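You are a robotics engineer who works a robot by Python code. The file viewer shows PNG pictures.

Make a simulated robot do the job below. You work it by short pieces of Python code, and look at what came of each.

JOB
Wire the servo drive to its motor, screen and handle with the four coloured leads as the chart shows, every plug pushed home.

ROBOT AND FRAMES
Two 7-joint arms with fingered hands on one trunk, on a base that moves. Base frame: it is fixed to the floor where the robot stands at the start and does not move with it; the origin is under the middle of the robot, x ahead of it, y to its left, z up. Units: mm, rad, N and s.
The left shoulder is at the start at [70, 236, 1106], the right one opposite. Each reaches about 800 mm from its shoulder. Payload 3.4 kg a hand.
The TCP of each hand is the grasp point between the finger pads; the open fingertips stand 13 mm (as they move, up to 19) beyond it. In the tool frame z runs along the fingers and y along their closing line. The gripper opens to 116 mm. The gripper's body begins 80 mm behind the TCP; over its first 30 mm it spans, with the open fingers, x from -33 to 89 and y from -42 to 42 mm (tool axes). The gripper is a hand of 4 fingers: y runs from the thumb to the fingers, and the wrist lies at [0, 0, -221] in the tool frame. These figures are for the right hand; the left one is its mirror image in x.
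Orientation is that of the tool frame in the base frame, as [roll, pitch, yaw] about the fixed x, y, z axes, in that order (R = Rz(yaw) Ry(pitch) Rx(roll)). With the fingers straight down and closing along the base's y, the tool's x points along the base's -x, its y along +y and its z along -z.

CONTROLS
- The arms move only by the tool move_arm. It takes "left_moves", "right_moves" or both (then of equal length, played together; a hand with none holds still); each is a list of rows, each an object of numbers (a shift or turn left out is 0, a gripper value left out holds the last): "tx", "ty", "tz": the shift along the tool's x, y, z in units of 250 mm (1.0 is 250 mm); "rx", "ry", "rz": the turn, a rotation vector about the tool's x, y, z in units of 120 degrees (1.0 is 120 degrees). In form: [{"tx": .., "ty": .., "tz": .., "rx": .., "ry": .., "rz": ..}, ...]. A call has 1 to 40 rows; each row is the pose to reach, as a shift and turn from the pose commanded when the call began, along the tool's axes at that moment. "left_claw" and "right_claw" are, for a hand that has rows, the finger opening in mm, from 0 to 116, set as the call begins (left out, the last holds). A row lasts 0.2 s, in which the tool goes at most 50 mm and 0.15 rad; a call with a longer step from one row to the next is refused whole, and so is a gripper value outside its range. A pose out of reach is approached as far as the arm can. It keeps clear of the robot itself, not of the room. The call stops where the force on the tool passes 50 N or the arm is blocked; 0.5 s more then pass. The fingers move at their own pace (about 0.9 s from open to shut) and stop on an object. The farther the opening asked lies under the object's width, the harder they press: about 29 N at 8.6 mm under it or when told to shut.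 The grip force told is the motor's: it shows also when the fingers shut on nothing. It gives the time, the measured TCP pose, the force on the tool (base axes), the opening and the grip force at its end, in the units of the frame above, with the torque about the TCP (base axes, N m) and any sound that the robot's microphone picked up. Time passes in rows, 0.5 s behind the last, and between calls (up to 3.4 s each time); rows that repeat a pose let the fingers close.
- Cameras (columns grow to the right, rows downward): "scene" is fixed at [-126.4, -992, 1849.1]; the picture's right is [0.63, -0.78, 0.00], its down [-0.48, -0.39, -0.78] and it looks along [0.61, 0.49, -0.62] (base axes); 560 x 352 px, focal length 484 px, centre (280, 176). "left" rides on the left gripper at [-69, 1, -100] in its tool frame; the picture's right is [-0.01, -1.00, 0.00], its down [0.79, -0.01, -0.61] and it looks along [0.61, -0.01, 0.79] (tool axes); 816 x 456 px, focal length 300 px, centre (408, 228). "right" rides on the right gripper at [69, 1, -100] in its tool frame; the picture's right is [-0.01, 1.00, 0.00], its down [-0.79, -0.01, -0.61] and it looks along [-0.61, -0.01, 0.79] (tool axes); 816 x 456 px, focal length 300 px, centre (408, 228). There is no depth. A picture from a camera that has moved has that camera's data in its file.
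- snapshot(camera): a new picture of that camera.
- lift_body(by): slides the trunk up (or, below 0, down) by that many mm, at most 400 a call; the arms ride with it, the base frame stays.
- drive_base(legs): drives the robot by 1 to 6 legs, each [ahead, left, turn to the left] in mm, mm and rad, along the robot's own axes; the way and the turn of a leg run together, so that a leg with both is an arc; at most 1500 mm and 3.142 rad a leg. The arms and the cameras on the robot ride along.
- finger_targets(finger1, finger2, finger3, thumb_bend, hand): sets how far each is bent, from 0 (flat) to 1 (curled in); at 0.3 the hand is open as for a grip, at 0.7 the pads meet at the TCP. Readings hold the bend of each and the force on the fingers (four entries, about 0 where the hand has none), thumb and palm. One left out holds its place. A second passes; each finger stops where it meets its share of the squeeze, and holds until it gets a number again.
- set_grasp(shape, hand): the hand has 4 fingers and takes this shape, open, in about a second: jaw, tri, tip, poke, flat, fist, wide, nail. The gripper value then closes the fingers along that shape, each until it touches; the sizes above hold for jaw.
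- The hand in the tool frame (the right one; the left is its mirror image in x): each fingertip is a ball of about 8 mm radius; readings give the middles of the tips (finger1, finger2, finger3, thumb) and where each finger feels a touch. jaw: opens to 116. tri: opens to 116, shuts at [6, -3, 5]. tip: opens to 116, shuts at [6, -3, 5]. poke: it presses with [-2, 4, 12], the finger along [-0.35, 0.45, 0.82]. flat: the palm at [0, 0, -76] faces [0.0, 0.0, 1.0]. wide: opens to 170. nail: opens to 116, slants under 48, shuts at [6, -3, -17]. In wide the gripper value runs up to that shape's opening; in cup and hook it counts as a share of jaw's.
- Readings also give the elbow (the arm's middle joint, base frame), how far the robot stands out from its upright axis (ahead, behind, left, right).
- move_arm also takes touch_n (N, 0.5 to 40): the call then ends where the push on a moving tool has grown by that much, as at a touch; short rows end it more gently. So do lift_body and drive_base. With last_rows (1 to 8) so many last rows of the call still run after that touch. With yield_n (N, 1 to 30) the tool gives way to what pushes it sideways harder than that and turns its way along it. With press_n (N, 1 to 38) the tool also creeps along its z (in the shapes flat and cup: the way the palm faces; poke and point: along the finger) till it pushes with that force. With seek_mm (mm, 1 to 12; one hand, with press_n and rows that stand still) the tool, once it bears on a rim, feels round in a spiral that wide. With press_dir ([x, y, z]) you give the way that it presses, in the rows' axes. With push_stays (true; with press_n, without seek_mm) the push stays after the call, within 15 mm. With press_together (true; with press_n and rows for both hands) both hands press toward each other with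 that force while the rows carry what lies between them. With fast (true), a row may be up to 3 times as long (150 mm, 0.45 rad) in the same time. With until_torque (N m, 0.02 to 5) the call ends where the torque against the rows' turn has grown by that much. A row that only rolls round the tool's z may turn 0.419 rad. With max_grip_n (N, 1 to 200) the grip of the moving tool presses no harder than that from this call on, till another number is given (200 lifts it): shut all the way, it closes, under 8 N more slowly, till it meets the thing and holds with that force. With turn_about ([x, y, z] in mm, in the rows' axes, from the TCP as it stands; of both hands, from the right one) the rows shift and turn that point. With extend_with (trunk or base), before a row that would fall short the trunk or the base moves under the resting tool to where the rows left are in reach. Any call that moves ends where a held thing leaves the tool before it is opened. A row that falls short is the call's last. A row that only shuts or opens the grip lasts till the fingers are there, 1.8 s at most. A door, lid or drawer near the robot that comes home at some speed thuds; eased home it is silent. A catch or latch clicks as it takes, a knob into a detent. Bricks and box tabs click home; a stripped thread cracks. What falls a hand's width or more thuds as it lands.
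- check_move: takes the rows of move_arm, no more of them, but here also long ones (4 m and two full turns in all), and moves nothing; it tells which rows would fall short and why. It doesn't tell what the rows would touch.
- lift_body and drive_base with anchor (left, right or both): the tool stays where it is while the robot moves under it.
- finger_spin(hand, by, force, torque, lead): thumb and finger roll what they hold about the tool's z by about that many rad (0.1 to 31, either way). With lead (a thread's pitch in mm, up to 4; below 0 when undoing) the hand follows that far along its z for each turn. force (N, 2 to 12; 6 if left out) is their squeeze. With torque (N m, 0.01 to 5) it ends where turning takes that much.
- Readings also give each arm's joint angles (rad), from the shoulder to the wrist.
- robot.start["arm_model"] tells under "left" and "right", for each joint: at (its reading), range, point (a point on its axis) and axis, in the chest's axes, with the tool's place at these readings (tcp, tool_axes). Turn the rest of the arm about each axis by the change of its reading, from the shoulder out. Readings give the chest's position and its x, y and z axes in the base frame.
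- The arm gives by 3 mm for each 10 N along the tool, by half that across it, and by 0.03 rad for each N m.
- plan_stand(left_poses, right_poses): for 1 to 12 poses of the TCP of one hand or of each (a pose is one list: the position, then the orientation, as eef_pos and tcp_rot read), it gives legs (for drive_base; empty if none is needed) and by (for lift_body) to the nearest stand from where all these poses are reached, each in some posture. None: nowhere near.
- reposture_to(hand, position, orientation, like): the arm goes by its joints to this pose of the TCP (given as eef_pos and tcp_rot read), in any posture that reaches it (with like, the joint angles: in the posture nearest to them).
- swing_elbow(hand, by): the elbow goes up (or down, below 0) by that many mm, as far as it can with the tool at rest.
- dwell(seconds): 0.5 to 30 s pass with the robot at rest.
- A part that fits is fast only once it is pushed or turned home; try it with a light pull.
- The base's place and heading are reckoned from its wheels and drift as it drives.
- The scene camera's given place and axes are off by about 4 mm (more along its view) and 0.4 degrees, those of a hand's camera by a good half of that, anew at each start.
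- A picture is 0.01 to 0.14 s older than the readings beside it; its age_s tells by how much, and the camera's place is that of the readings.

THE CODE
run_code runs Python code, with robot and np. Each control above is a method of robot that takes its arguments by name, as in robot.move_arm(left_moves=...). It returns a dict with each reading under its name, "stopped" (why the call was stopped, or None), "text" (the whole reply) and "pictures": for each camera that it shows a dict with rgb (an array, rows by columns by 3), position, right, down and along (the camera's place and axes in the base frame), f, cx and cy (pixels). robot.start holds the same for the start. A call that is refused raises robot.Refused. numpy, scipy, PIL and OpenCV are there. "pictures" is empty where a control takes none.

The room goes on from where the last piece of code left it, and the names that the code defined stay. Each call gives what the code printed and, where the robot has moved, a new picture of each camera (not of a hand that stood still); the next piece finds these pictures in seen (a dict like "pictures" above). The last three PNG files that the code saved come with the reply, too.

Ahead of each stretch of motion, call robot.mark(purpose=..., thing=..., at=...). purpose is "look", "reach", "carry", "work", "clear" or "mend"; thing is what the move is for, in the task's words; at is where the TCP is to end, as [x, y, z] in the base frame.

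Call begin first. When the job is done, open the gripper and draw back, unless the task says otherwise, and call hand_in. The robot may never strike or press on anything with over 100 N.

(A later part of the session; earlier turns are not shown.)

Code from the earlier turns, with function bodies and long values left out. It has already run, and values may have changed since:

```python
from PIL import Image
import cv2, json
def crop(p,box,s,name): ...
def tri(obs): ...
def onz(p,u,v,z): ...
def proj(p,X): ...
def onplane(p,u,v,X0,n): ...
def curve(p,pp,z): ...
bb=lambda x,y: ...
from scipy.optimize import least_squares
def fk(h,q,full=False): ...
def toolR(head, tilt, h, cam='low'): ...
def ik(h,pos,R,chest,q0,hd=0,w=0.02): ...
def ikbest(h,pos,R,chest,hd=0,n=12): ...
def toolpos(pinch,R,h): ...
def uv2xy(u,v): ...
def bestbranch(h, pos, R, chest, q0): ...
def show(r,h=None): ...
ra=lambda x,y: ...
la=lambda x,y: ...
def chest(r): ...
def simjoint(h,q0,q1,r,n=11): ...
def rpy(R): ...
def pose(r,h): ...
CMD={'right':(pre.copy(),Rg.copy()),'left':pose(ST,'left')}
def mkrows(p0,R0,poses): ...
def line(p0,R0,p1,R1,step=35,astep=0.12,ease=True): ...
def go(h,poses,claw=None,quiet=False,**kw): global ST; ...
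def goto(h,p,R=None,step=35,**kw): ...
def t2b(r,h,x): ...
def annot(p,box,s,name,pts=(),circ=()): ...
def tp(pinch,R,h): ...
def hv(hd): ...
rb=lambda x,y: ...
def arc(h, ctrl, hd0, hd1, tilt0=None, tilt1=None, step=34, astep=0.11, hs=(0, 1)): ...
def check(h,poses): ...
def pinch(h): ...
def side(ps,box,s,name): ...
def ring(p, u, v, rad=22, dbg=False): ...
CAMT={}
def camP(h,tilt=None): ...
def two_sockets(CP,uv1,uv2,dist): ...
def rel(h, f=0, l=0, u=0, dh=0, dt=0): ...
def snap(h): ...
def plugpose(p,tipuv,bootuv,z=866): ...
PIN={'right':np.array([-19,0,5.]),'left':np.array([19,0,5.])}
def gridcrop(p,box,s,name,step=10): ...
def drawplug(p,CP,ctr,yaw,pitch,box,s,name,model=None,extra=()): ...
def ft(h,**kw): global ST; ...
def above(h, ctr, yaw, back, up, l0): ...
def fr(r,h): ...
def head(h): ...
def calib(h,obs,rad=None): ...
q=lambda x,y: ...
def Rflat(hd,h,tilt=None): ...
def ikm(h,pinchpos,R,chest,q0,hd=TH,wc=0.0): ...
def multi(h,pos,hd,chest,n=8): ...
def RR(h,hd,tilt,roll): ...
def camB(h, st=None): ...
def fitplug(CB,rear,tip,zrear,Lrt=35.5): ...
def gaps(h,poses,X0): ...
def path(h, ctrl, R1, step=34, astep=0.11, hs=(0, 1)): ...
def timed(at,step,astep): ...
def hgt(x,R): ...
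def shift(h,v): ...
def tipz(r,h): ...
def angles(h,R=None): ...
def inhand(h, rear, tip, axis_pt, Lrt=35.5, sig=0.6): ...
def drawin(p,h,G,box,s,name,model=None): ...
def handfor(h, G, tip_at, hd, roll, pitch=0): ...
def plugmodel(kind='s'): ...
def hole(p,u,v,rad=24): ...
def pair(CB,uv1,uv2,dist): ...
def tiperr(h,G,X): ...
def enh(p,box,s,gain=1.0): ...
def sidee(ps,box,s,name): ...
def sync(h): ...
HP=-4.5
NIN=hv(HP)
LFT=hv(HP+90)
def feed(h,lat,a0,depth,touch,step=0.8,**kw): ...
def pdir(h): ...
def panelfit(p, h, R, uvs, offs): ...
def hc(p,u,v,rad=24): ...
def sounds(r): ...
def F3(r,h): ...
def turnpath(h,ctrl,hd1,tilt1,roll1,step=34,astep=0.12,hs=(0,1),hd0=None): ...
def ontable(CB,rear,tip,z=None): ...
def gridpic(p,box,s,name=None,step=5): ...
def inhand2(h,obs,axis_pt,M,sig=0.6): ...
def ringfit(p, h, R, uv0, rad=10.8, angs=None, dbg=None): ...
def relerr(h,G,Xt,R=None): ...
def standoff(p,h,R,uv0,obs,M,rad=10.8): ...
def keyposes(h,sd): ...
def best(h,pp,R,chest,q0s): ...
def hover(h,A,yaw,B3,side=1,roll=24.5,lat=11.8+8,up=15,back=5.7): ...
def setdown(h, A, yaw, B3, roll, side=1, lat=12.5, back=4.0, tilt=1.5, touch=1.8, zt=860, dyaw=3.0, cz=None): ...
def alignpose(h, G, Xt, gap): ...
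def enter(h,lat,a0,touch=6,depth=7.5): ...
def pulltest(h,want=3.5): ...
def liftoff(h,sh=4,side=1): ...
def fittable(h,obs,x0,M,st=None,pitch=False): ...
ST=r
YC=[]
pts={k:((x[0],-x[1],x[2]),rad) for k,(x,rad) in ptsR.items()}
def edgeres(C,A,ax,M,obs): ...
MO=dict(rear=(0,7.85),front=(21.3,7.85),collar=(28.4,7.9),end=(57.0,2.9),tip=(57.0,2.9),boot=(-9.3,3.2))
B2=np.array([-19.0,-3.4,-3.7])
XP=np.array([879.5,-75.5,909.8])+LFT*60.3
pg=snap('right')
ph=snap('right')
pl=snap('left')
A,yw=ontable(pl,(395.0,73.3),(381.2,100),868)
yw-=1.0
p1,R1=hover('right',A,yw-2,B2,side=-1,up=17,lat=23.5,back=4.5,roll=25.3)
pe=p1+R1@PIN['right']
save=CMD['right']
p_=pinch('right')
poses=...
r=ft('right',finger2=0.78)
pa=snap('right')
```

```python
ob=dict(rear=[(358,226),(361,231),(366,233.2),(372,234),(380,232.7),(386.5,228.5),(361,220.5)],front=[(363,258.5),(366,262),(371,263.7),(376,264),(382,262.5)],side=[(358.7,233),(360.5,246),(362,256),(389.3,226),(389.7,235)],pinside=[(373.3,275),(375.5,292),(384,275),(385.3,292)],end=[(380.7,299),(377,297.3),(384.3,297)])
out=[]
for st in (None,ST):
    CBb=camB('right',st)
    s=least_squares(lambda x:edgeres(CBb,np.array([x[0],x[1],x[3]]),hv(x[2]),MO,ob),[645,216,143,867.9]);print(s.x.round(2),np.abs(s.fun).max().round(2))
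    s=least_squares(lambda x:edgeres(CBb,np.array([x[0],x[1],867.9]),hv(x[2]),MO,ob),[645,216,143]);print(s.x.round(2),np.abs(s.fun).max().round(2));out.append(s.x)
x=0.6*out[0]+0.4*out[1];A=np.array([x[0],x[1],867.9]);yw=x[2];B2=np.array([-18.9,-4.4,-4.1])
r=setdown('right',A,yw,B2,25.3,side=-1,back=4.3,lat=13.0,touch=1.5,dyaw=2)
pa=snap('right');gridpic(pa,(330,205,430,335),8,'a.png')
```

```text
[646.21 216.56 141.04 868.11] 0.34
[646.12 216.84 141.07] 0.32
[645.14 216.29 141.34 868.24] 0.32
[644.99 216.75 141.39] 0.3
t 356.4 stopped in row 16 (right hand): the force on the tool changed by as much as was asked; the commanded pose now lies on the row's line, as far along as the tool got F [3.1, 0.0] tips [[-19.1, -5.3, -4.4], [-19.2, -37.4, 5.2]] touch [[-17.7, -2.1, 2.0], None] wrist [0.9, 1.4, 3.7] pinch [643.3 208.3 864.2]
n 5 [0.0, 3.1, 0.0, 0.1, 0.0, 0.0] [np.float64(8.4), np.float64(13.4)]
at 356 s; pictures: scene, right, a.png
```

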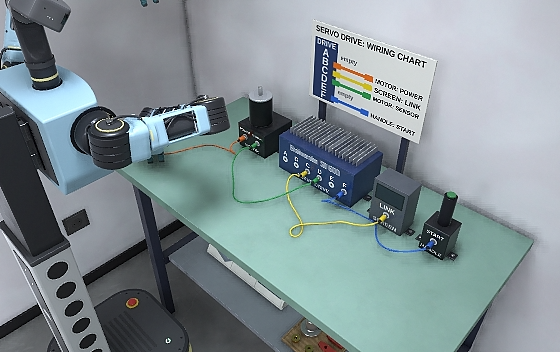

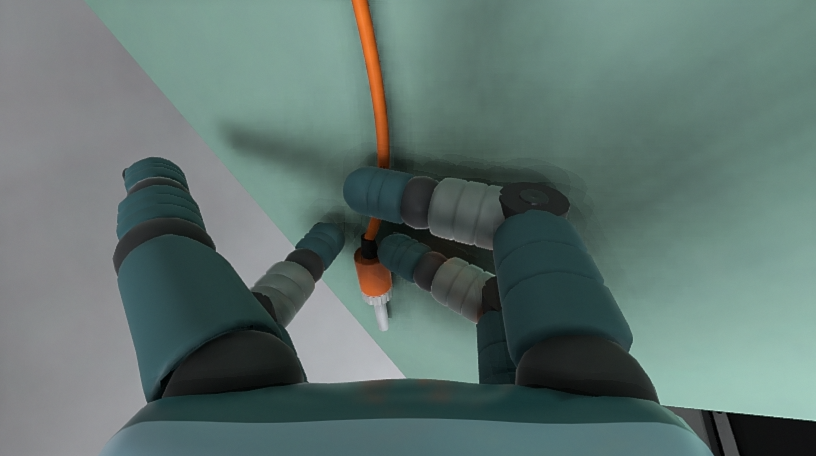

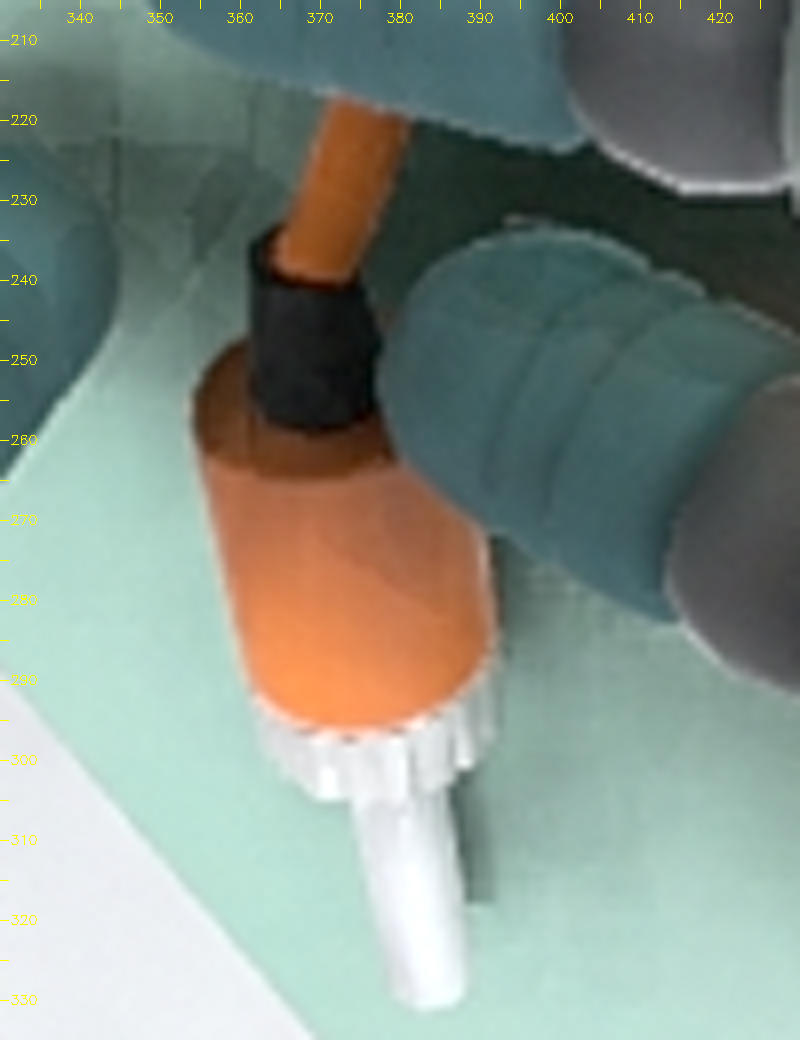

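```python
r=ft('right',finger3=0.78)
pb=snap('right');F=r['right_finger forces']
if F[1]>4 and F[2]>4:
    robot.mark(purpose='carry',thing='orange lead, second plug',at=[765,-235,910])
    r=go('right',[shift('right',[0,0,d]) for d in (1.5,3.5,7,12,18,24)],quiet=True);fr(r,'right');print(sounds(r))
pc=snap('right');Image.fromarray(np.hstack([gridpic(pb,(350,220,425,345),8),gridpic(pc,(350,220,425,345),8)])).save('a.png')
```

```text
t 357.5 bend [0.85, 0.78, 0.61, 0.0] F [13.7, 10.9] tips [[-18.4, -6.0, -4.1], [-18.8, -22.7, 4.1]] touch [[-19.6, -8.4, 0.4], [-18.6, -17.0, 1.9]] wrist [-1.5, -2.7, 5.8] None
t 359.2 None F [8.2, 8.7] tips [[-19.7, -5.4, -0.5], [-18.8, -22.7, 4.1]] touch [[-20.0, -9.8, 0.4], [-19.0, -17.7, 3.5]] wrist [-0.4, 0.1, -0.9] pinch [644.9 210.  886.3]
[]
at 359 s; pictures: scene, right, a.png
```

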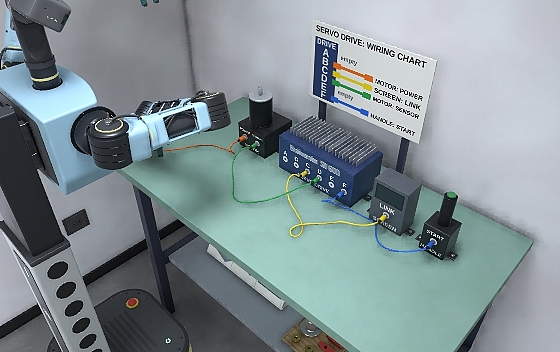

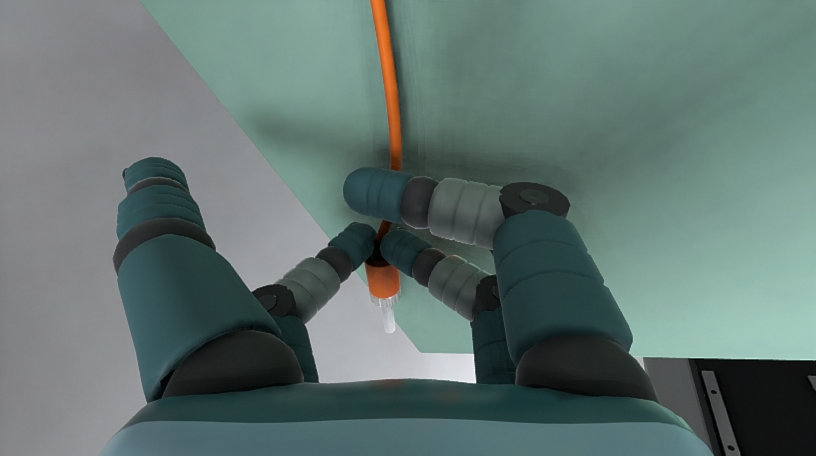

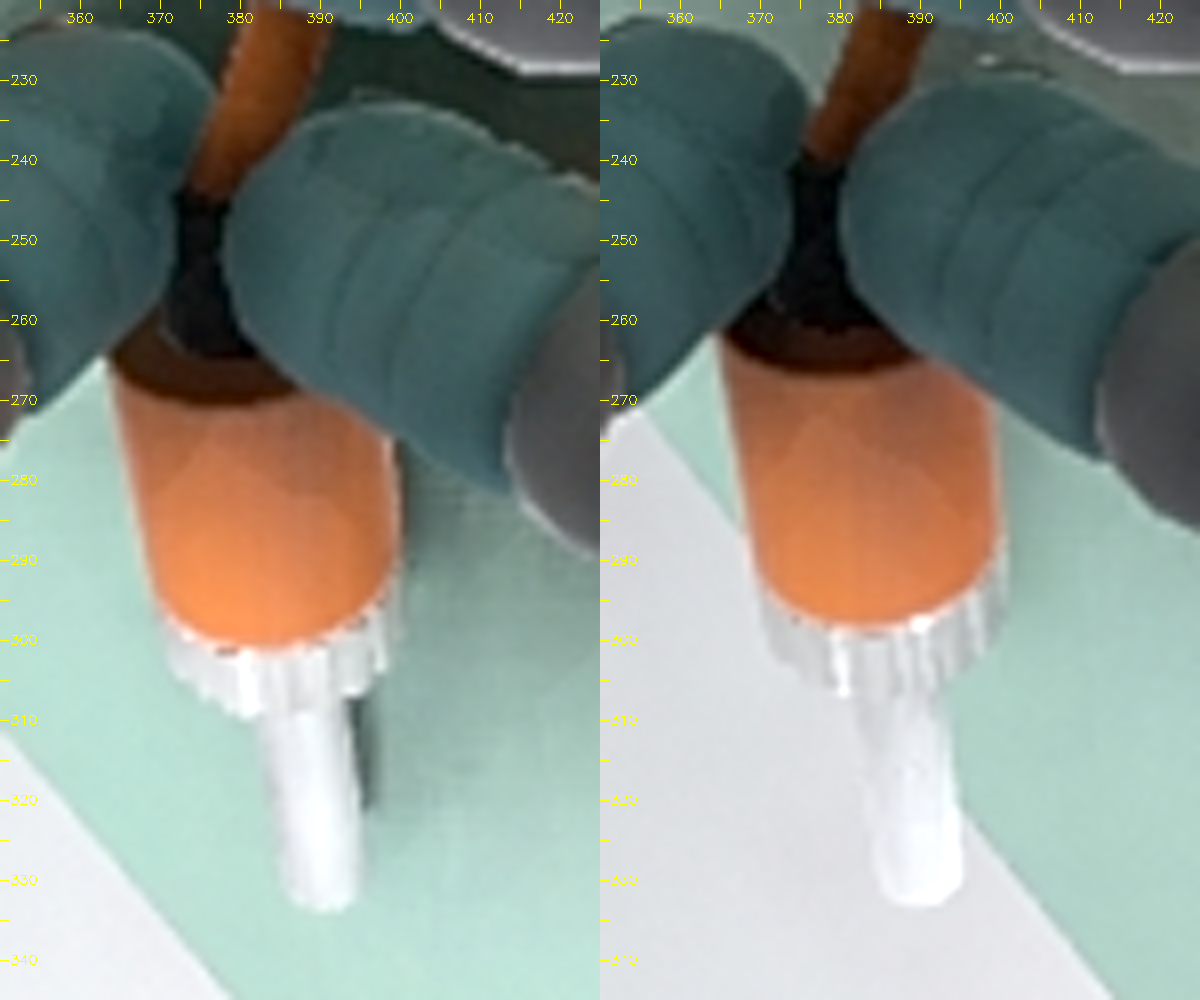

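```python
ob=dict(rear=[(365,261.5),(370,265.3),(378,267),(387,266)],front=[(370,292),(374,296.5),(382,298.8),(390,297.8),(397,293)],side=[(364.7,264),(367,278),(369,289),(399.5,272),(400.5,286)],pinside=[(382,312),(384.3,327),(394,312),(395.5,327)],end=[(390,333.3),(385.5,331.3),(394.5,331.3)])
G=inhand2('right',ob,(-19.3,-13.8,1.2),MO);PIN['right']=G['pin'].copy()
XB=np.array([859.3,-348.2,910])+LFT*97.2
ps_=snap('scene');gridpic(ps_,(220,130,340,220),10,'a.png')
p1,R1=handfor('right',G,XB-NIN*20,HP,-15)
a1=angles('right',R1);print(a1,p1,angles('right'))
pe=p1+R1@PIN['right'];ps=pinch('right')
poses=turnpath('right',[ps+[15,-60,70],np.array([660,-110,950]),pe-NIN*85+[0,0,18],pe],a1[0],a1[1],a1[2],hs=(0.08,0.8),step=28,astep=0.12)
c=check('right',poses+[(poses[-1][0]+NIN*62,poses[-1][1])]);print(gaps('right',poses,XB),[round((XB-p-R@G['tip'])@NIN) for p,R in poses])
print([round(min((p+R@np.array(x))[2]-rad-860 for x,rad in pts.values())) for p,R in poses])
print([round(min(np.linalg.norm(p+R@np.array(x)-y)-rad for x,rad in list(pts.values())+[(G['tip'],3)] for y in YC)) for p,R in poses+[(poses[-1][0]+NIN*d,poses[-1][1]) for d in (15,30,48)]])
```

```text
shoulder ahead 4.8 dy 1.8 dz -0.5 pinch [-19.3 -13.2   0.9] tip [-81.1 -11.3   0.4] max res 0.32
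(np.float64(-6.386630289692438), np.float64(0.019663267343921594), np.float64(-14.99968726736705)) [ 767.60449244 -229.7927175   907.39818864] (np.float64(139.2127761700548), np.float64(1.4575728507767145), np.float64(-25.29423178084254))
31 every row is in reach
right fingertips at the last pose, as now bent (base frame): [[811.0, -240.0, 924.0], [849.0, -240.0, 907.0], [847.0, -258.0, 907.0], [803.0, -314.0, 935.0]]
[177, 174, 171, 167, 163, 160, 157, 155, 153, 152, 151, 152, 152, 154, 156, 158, 161, 161, 157, 153, 149, 145, 141, 137, 129, 117, 102, 87, 72, 57] [305, 302, 298, 292, 286, 279, 271, 263, 254, 244, 233, 222, 210, 199, 187, 175, 163, 152, 141, 130, 120, 111, 102, 94, 86, 79, 65, 50, 34, 20]
[34, 43, 48, 52, 56, 60, 64, 67, 70, 72, 74, 75, 76, 76, 76, 75, 75, 74, 72, 71, 69, 67, 65, 63, 62, 60, 56, 52, 48, 45]
[364, 351, 344, 338, 332, 327, 322, 319, 316, 315, 290, 264, 239, 214, 192, 172, 155, 141, 131, 123, 117, 111, 100, 90, 76, 60, 43, 33, 20, 5, 1, -3, 3]
at 359 s; pictures: scene, a.png
```

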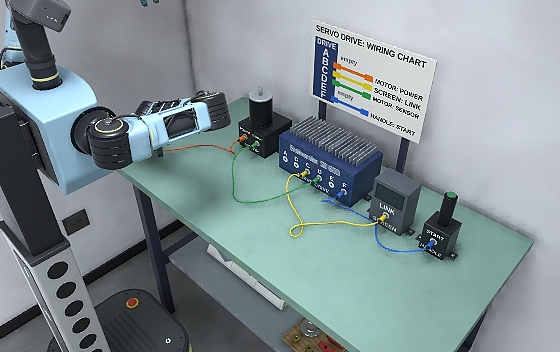

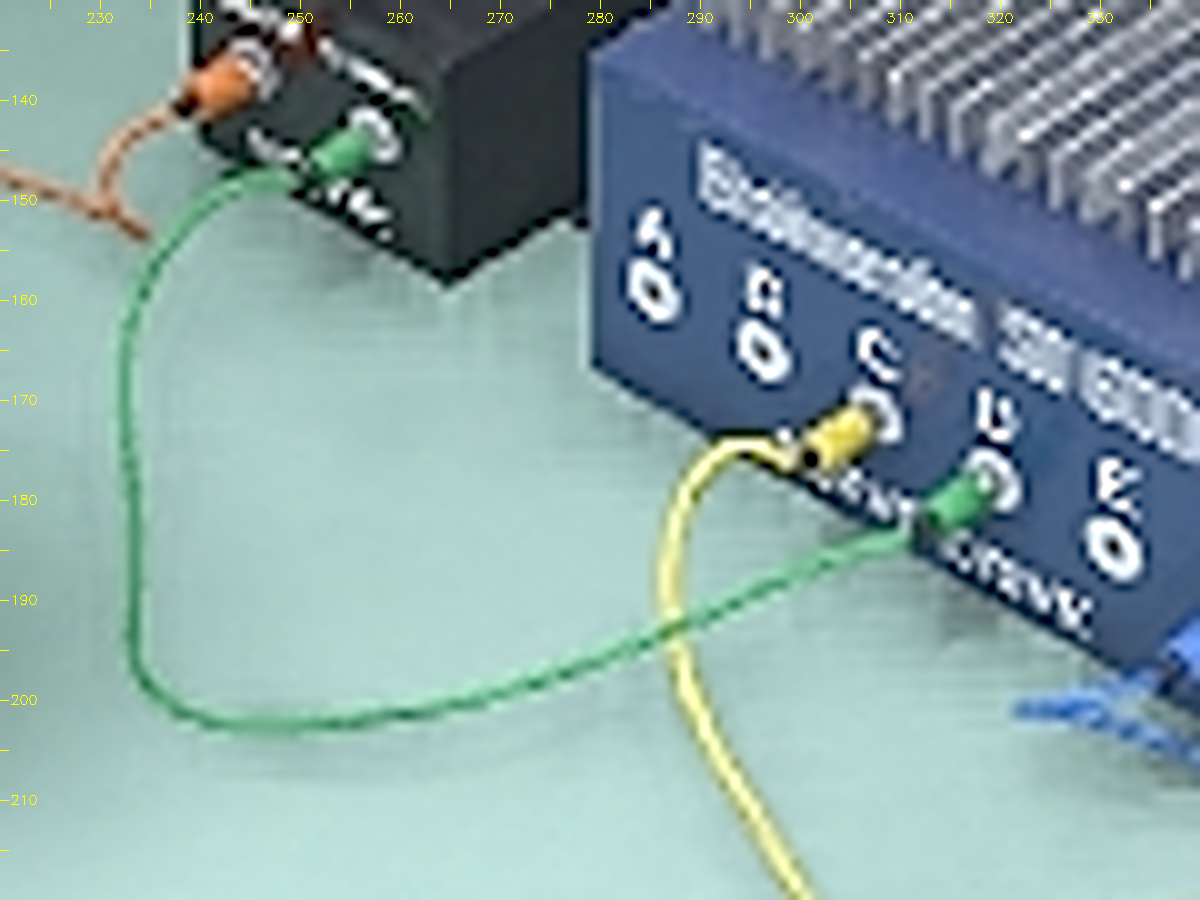

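```python
robot.mark(purpose='carry',thing='orange lead, second plug',at=list(poses[-1][0].round(1)))
r=go('right',poses,quiet=True);fr(r,'right');print(sounds(r))
pc=snap('right');gridpic(pc,(350,220,435,380),7,'a.png')
```

```text
t 365.7 None F [7.8, 8.0] tips [[-19.7, -5.4, -0.5], [-18.8, -22.7, 4.1]] touch [[-20.0, -10.3, 0.9], [-18.6, -17.3, 2.7]] wrist [0.4, 0.4, -0.5] pinch [ 786.2 -245.2  907.5]
[]
at 366 s; pictures: scene, right, a.png
```

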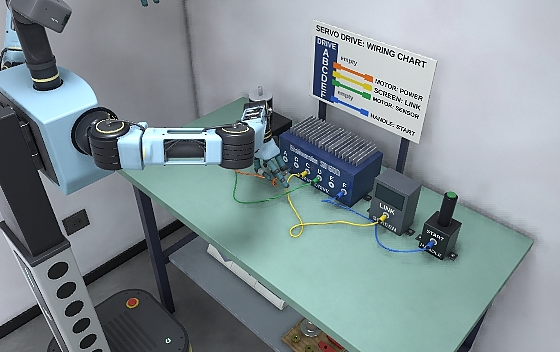

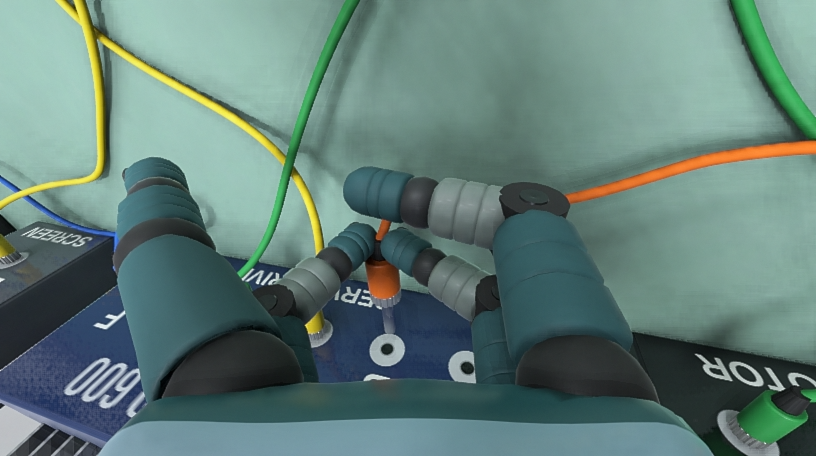

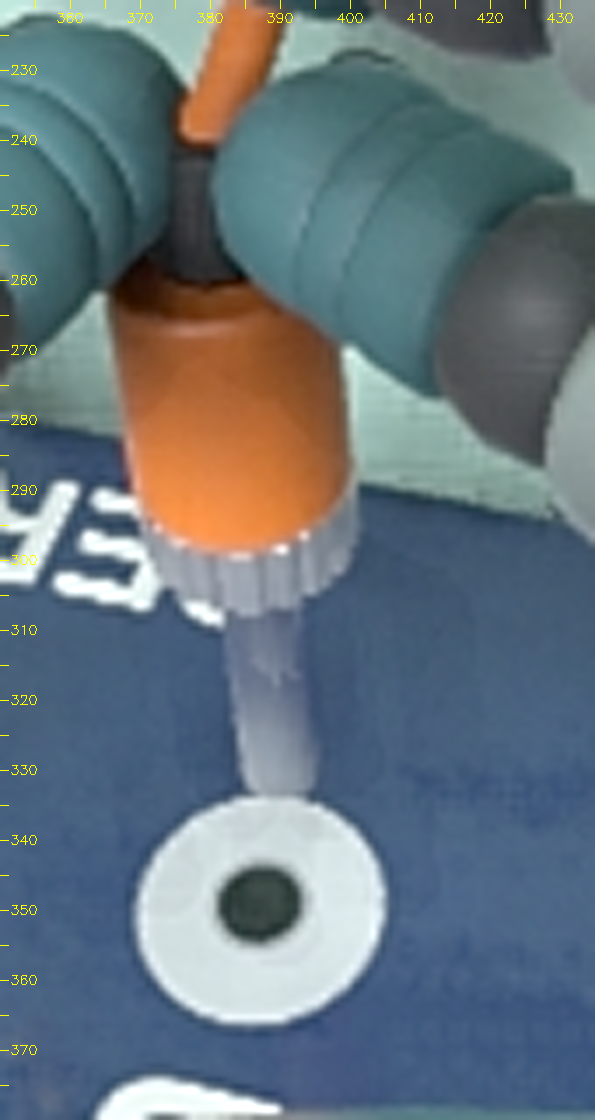

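```python
ob=dict(rear=[(365.7,261.5),(370,264.8),(378,266.3),(387,265.3)],front=[(370.3,292),(374.5,297),(382.5,299),(390,298),(397.5,293)],collar=[(372.5,301.5),(377,305.3),(395,305),(399.7,300)],side=[(365.2,264),(367.3,278),(369,289),(399.3,272),(400.5,286)],pinside=[(382.3,314),(384.3,328),(393.7,314),(395.3,328)],end=[(390,334),(385.5,332),(394.7,332)])
G=inhand2('right',ob,(-19.3,-13.6,1.3),MO);PIN['right']=G['pin'].copy()
Rm=pose(ST,'right')[1]
Xt=ringfit(pc,'right',Rm,(387.2,349.3),angs=np.arange(-60,241,8),rad=10.72);d=relerr('right',G,Xt,Rm);print(t2b(ST,'right',Xt))
p1,R1=alignpose('right',G,Xt,4.0);print(angles('right',R1))
r=goto('right',p1,R1,step=6,quiet=True);fr(r,'right')
pd=snap('right');gridpic(pd,(352,245,422,365),9,'a.png')
Rm=pose(ST,'right')[1]
uv=proj(CAMT['right'],G['tip']+G['ax']*4);print(uv)
Xt=ringfit(pd,'right',Rm,uv,rad=10.72);Xt=ringfit(pd,'right',Rm,proj(CAMT['right'],Xt),rad=10.72,angs=np.arange(-50,231,8));d=relerr('right',G,Xt,Rm);print(t2b(ST,'right',Xt))
```

```text
shoulder ahead 5.1 dy 1.7 dz -1.2 pinch [-19.3 -13.2   1.4] tip [-81.3 -11.3   0.1] max res 0.59
ring n 38 rms 0.07 centre px [387.2 349.2] tool [-98.6 -13.8  -1.8]
hole - tipball: ahead 17.2 left -2.3 up 2.6  plug heading -4.0 pitch 1.1
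[ 865.07324688 -253.22361472  910.73079212]
(np.float64(-6.618775768747888), np.float64(-1.0833807509262932), np.float64(-15.036942189796282))
t 367.1 None F [7.7, 7.9] tips [[-19.7, -5.4, -0.5], [-18.8, -22.7, 4.1]] touch [[-19.5, -9.7, 0.5], [-18.5, -17.1, 2.5]] wrist [-0.5, 0.4, 0.2] pinch [ 799.8 -246.7  910.8]
[390.61892498 333.71978367]
ring n 28 rms 0.05 centre px [391.  334.6] tool [-85.7 -11.   -0.3]
ring n 36 rms 0.06 centre px [390.9 334.7] tool [-86.  -11.   -0.1]
hole - tipball: ahead 4.7 left 0.2 up 0.1  plug heading -4.6 pitch -0.0
[ 866.40379881 -251.82669314  910.93788086]
at 367 s; pictures: scene, right, a.png
```

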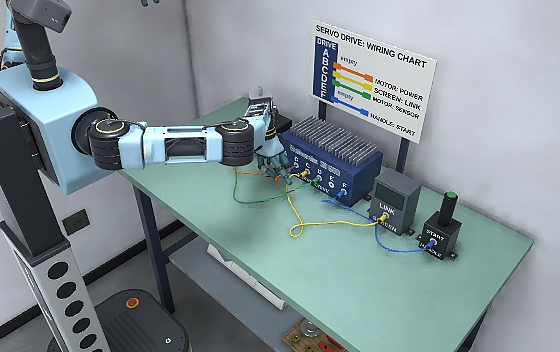

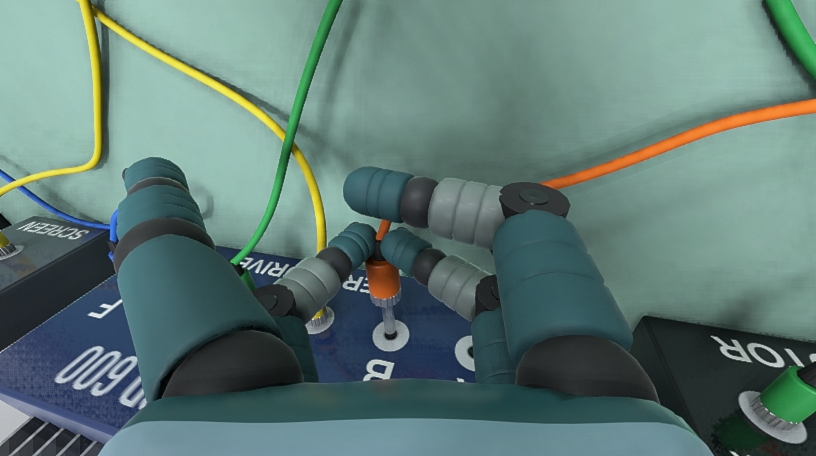

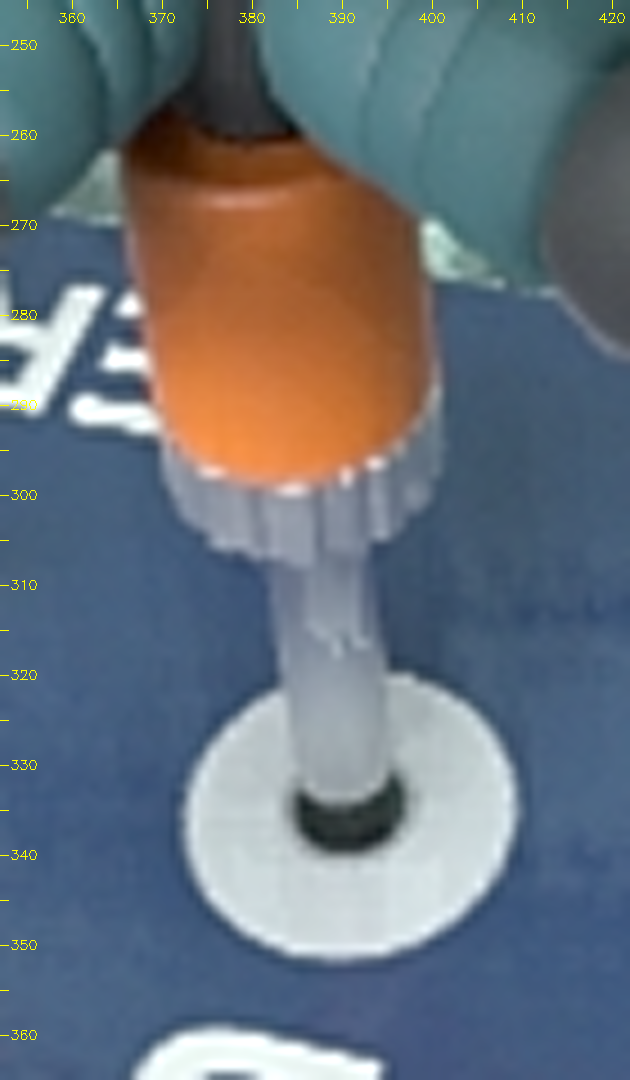

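```python
robot.mark(purpose='work',thing='orange plug into drive socket B',at=list((CMD['right'][0]+NIN*33).round(1)))
r=enter('right',LFT*0.2+[0,0,0.4],4.7,touch=3.3,depth=9)
pe_=snap('right');Image.fromarray(np.hstack([gridpic(pd,(352,245,422,365),8),gridpic(pe_,(352,245,422,365),8)])).save('a.png')
```

```text
t 371.8 None F [7.0, 8.1] tips [[-18.9, -4.4, 0.1], [-18.8, -22.7, 4.1]] touch [[-19.5, -9.9, 1.3], [-19.0, -17.8, 2.4]] wrist [-1.0, -0.6, -0.3] pinch [ 812.1 -246.5  911.6]
advance 12.2 [-0.9 -0.7 -0.3] []
at 372 s; pictures: scene, right, a.png
```

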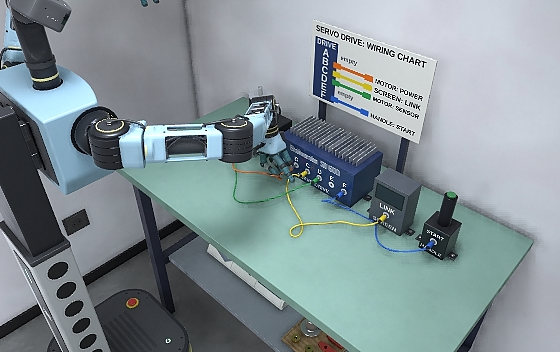

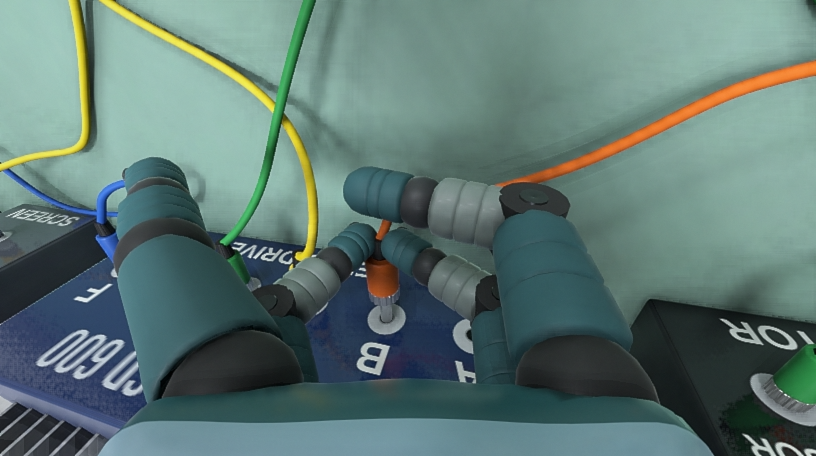

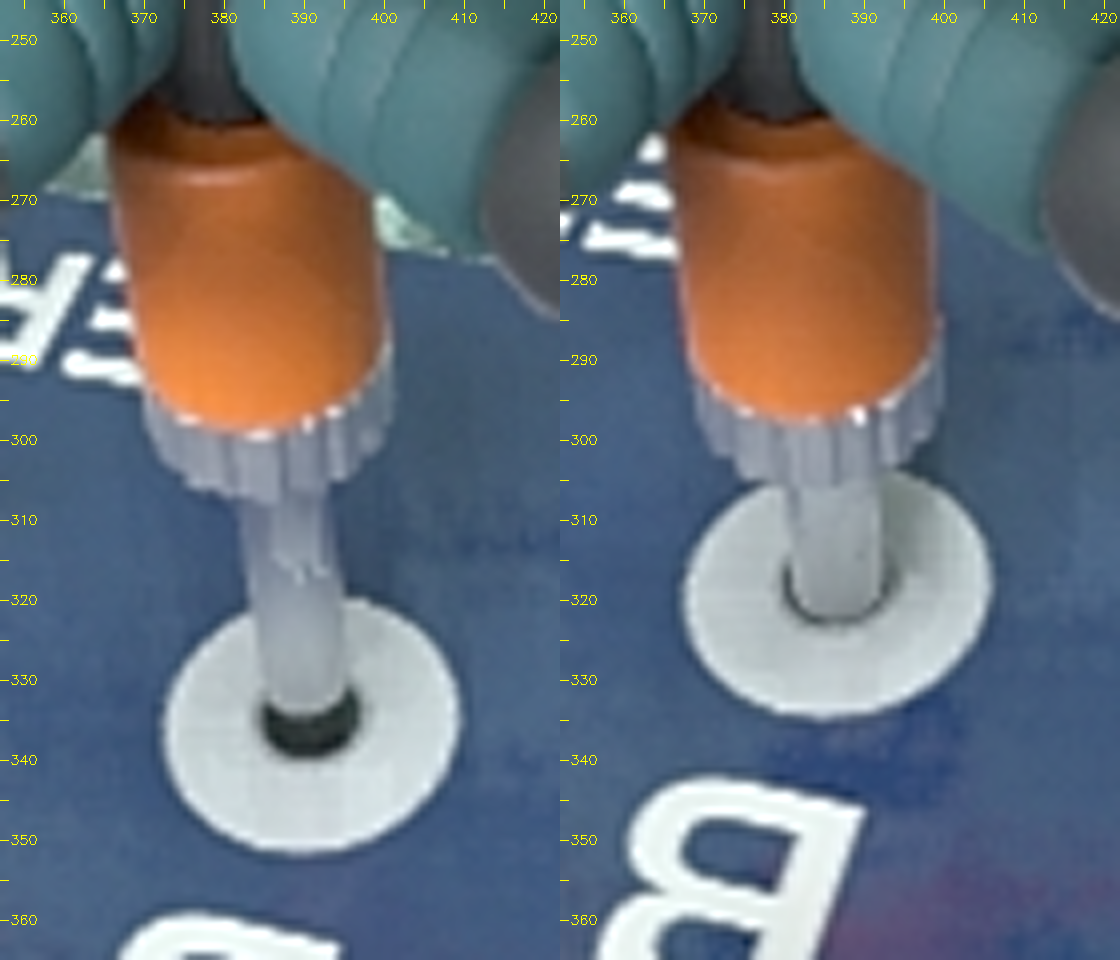

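```python
Rm=pose(ST,'right')[1]
Xt=ringfit(pe_,'right',Rm,(386.7,318),rad=10.72);v=Rm@(Xt-G['pin']);print('hole - pinch',v@NIN,v@LFT,v[2],angles('right',Rm))
lat=LFT*np.clip(v@LFT,-1.2,1.2)+np.array([0,0,np.clip(v[2],-1.4,1.4)])
rem=v@NIN-4.9-28.4;print('remaining',rem)
pn0=t2b(ST,'right',PIN['right'])
fs=list(np.arange(2,rem-3,2.0));fs+=list(np.arange(fs[-1]+1,rem+14,1.0))
r=go('right',[shift('right',NIN*f+lat*min(1,(i+1)/2)) for i,f in enumerate(fs)],touch_n=17.5,quiet=True);fr(r,'right');print('advance',(t2b(r,'right',PIN['right'])-pn0)@NIN,len(fs),F3(r,'right'),sounds(r))
pg=snap('right');ph=pg
if any('snap' in s for s in sounds(r)):
    r=pulltest('right',want=3.5);ph=snap('right')
Image.fromarray(np.hstack([gridpic(pg,(350,225,420,345),8),gridpic(ph,(350,225,420,345),8)])).save('a.png')
```

```text
ring n 28 rms 0.05 centre px [386.7 317.9] tool [-71.9 -12.8   1.2]
hole - pinch 52.59272833531121 -1.4860400004519037 -0.5602400656494919 (np.float64(-6.30976842446648), np.float64(-0.7708686423011625), np.float64(-14.929568230471196))
remaining 19.29272833531121
t 376.9 stopped in row 23 (right hand): the force on the tool changed by as much as was asked; the commanded pose now lies on the row's line, as far along as the tool got F [10.3, 9.0] tips [[-19.3, -3.8, 1.6], [-18.8, -21.0, 4.4]] touch [[-21.1, -6.8, 1.2], [-20.1, -16.2, 3.3]] wrist [-9.3, 0.4, 0.3] pinch [ 833.2 -250.4  911.5]
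advance 21.366994512743965 25 [-9.3 -0.3  0.3] ['heard: snap', "stopped in row 23 (right hand): the force on the tool changed by as much as was asked; the commanded pose now lies on the row's line, as far along as the tool got"]
t 378.0 None F [6.6, 7.6] tips [[-19.3, -3.8, 1.6], [-18.8, -21.0, 4.4]] touch [[-19.2, -8.2, 1.3], [-19.4, -16.5, 3.2]] wrist [3.6, -1.2, 0.7] pinch [ 832.7 -251.3  910.3]
[ 3.7 -0.9  0.7] moved -0.5 []
at 378 s; pictures: scene, right, a.png
```

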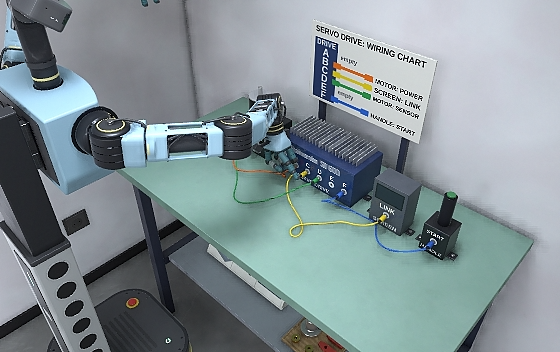

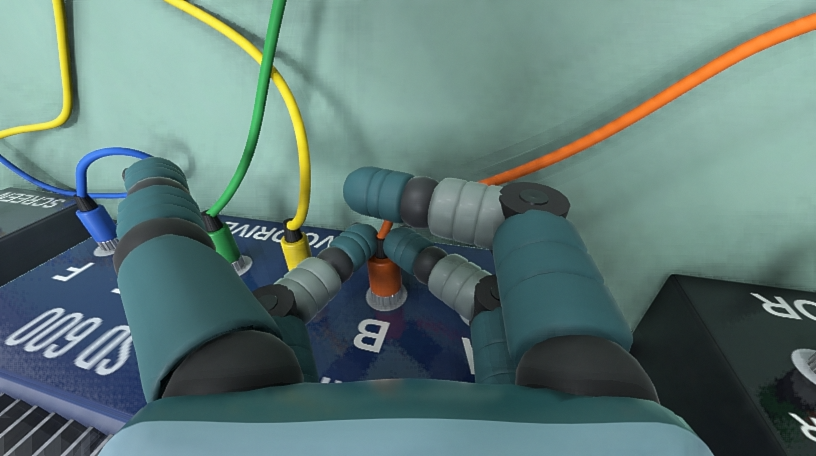

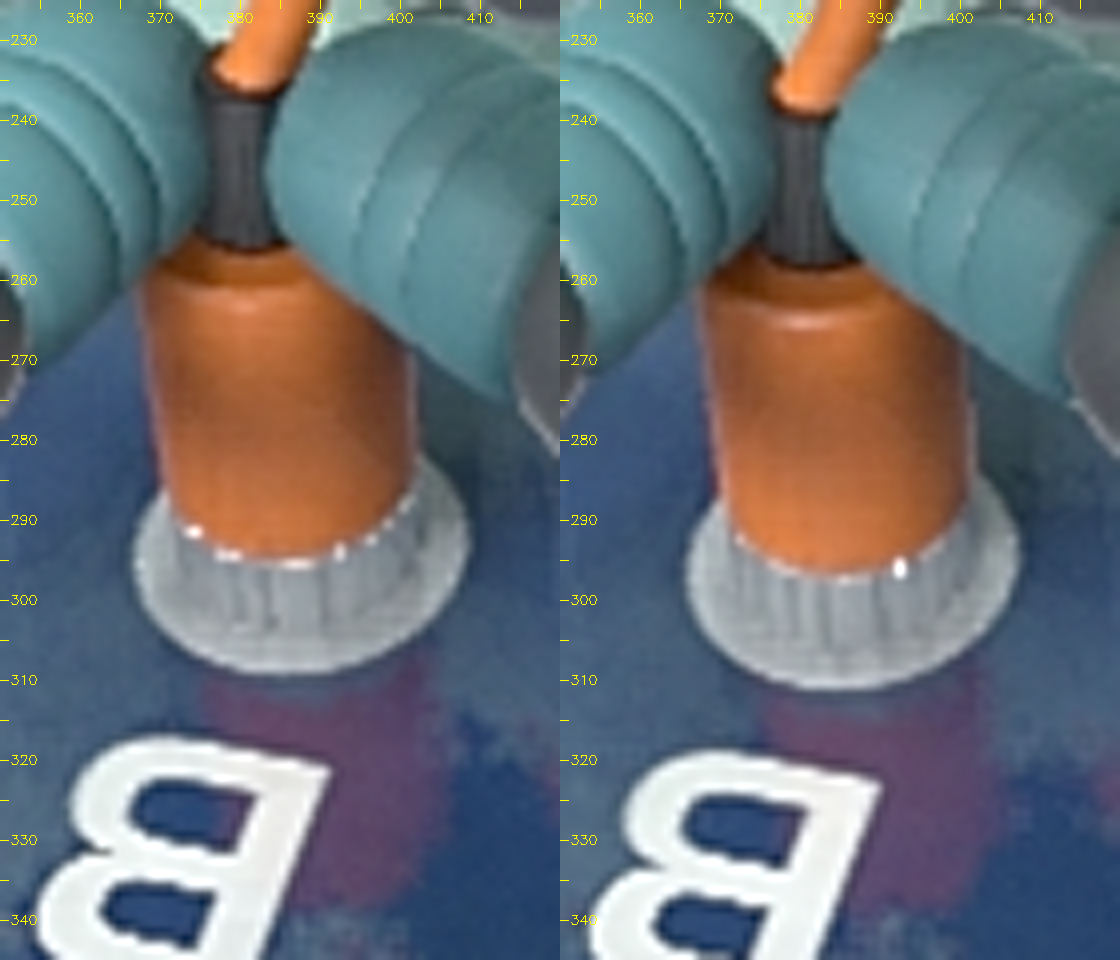

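```python
robot.mark(purpose='clear',thing='orange plug in drive socket B',at=[640,-200,1060])
r=ft('right',finger3=0.54);sync('right')
PIN['right']=np.array([-19.3,-9.0,2.0])
p_a=liftoff('right',5,side=-1)
save=CMD['right'];CMD['right']=p_a[-1];p_=pinch('right')
p_b=turnpath('right',[p_+[-25,0,60],np.array([740,-235,1040]),np.array([665,-230,1065.])],HP,4,0,hs=(0.2,1))
CMD['right']=save
c=check('right',p_a+p_b);print(gaps('right',p_a+p_b,XB));print([round((p+R@PIN['right'])[2]) for p,R in p_a+p_b])
```

```text
t 379.7 bend [0.85, 0.76, 0.54, 0.0] F [0.7, 0.0] tips [[-18.8, -3.1, 1.0], [-19.3, -30.8, 3.8]] touch [[-20.4, -10.0, 1.8], None] wrist [1.0, 2.2, 1.0] None
13 every row is in reach
right fingertips at the last pose, as now bent (base frame): [[625.0, -232.0, 1080.0], [665.0, -225.0, 1066.0], [663.0, -253.0, 1063.0], [620.0, -307.0, 1072.0]]
[10, 10, 10, 12, 19, 31, 51, 74, 100, 127, 152, 174, 192]
[910, 915, 924, 939, 954, 973, 992, 1010, 1027, 1040, 1051, 1059, 1065]
at 380 s; pictures: scene
```

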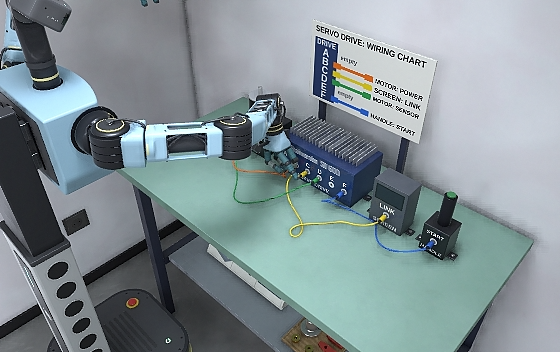

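```python
allp=p_a+p_b
robot.mark(purpose='clear',thing='orange plug in drive socket B',at=list(allp[-1][0].round(1)))
r=go('right',allp[:7],quiet=True);fr(r,'right');print(sounds(r))
pv=snap('right')
r=go('right',allp[7:],claw=116,quiet=True);print(sounds(r),r['right_opening'],r['right_bend'],r['right_eef_pos'],r['right_wrist_force'])
pz=snap('right');ps_=snap('scene')
Image.fromarray(pv['rgb']).save('a.png');crop(ps_,(200,90,480,280),5,'b.png')
```

```text
t 381.9 None F [0.1, 0.0] tips [[-19.5, -3.3, -0.4], [-19.0, -32.4, 4.8]] touch [0, 0] wrist [0.3, 0.3, -0.5] pinch [ 791.3 -240.7  990.4]
[]
[] 115.6 [0.3, 0.3, 0.3, 0.29] [645.1, -221.3, 1065.1] [-0.3, 0.7, -0.1]
at 384 s; pictures: scene, right, a.png, b.png
```

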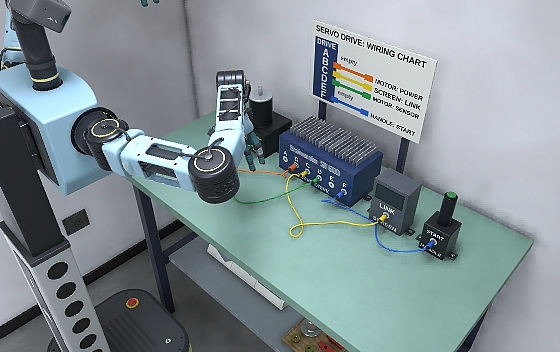

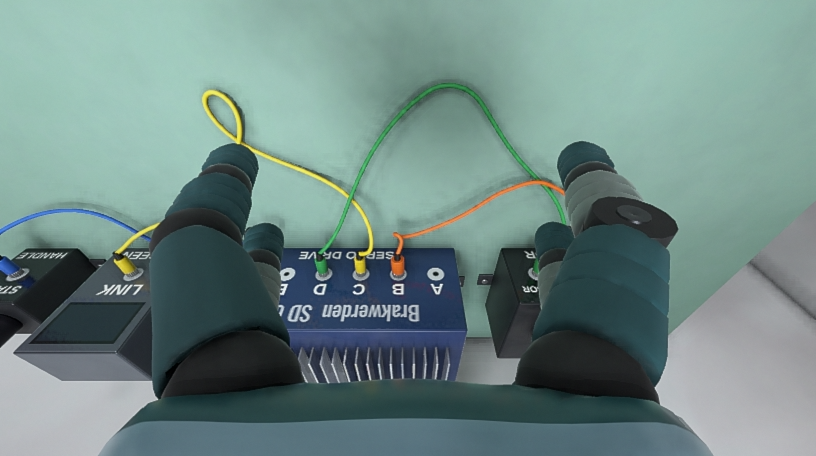

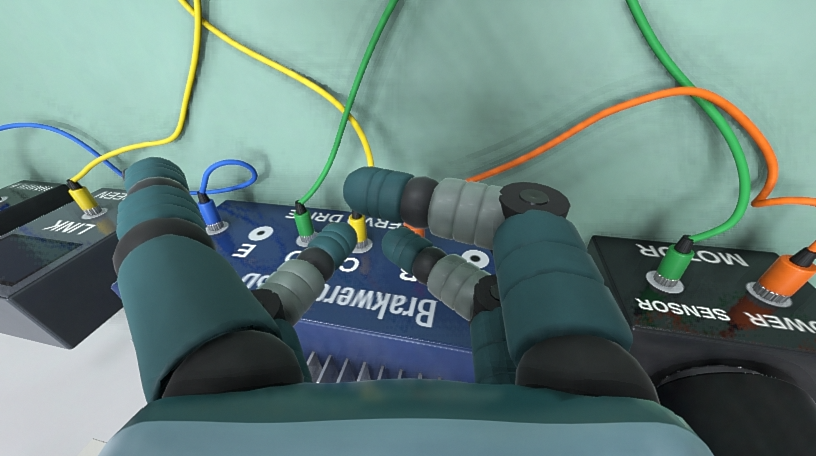

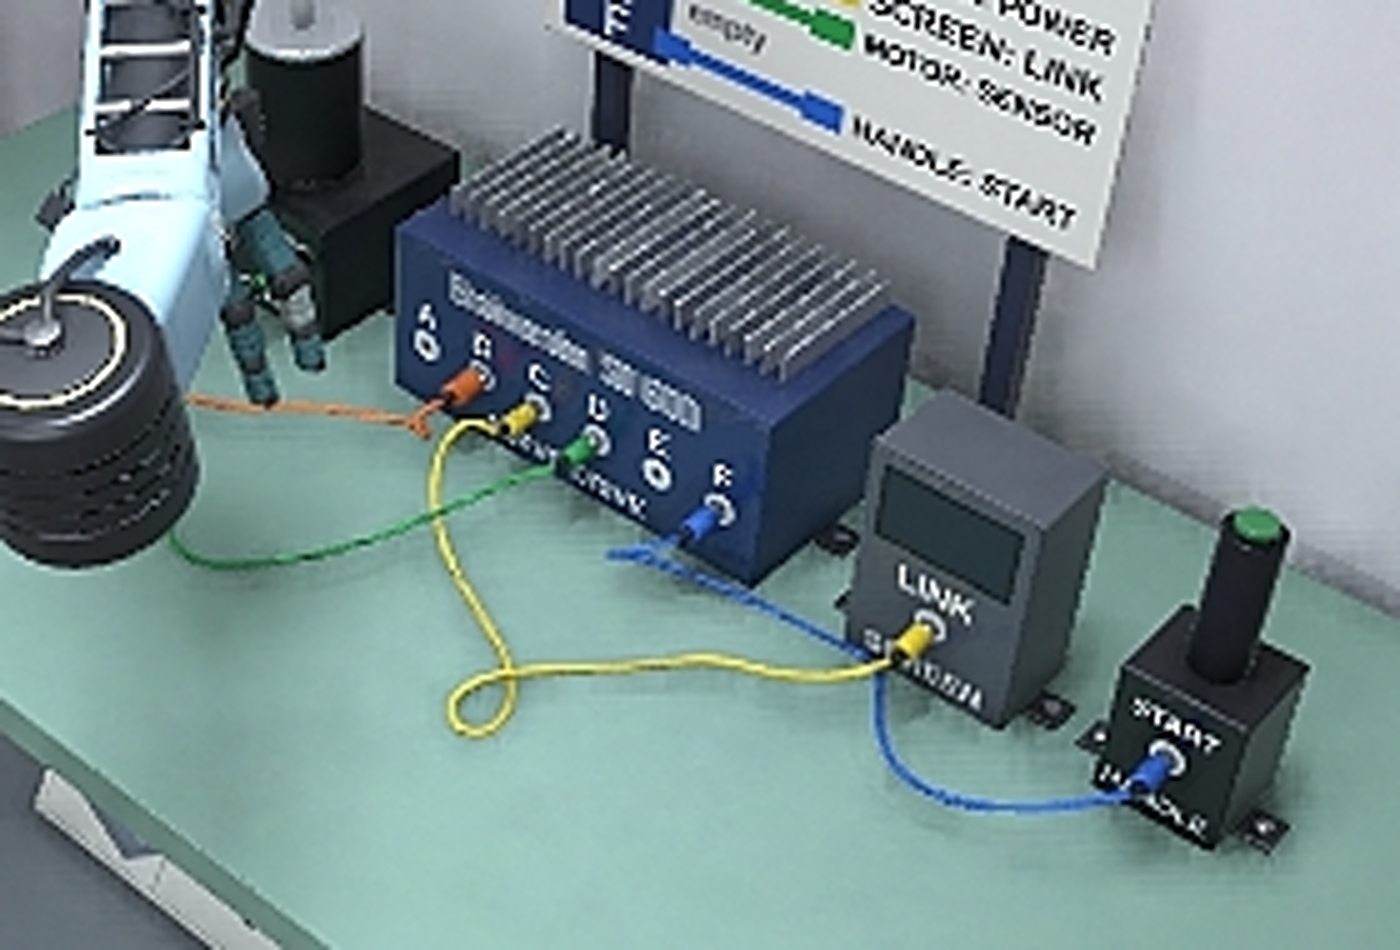

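```python
def tile(p,u,v,r=30,s=6):
    im=np.pad(p['rgb'],((r,r),(r,r),(0,0)));c=im[v:v+2*r,u:u+2*r].astype(np.float32)
    c=cv2.resize(c,(360,360),interpolation=cv2.INTER_CUBIC);return np.ascontiguousarray((np.clip(c/np.percentile(c,99.5),0,1)**0.8*255).astype(np.uint8))
T=[('POWER',pv,778,283,42),('B',pz,398,268,22),('SENSOR',pv,672,270,38),('D',pz,322,268,22),('C',pz,361,268,22),('LINK',pv,88,203,28),('F',pv,211,217,28),('START',pz,14,270,24)]
ims=[]
for n,p,u,v,r_ in T:
    t=tile(p,u,v,r_);cv2.putText(t,n,(6,24),0,0.8,(255,255,0),2);ims.append(t)
Image.fromarray(np.vstack([np.hstack(ims[:4]),np.hstack(ims[4:])])).save('a.png')
crop(ps_,(305,12,445,150),7,'b.png')
print(ST['left_opening'],ST['right_opening'],ST['right_finger forces'],ST['left_eef_pos'])
```

```text
116.0 115.6 [0.0, 0.0, 0.0, 0.0, 0.0, 0.1] [686.5, 187.8, 1405.1]
at 384 s; pictures: a.png, b.png
```

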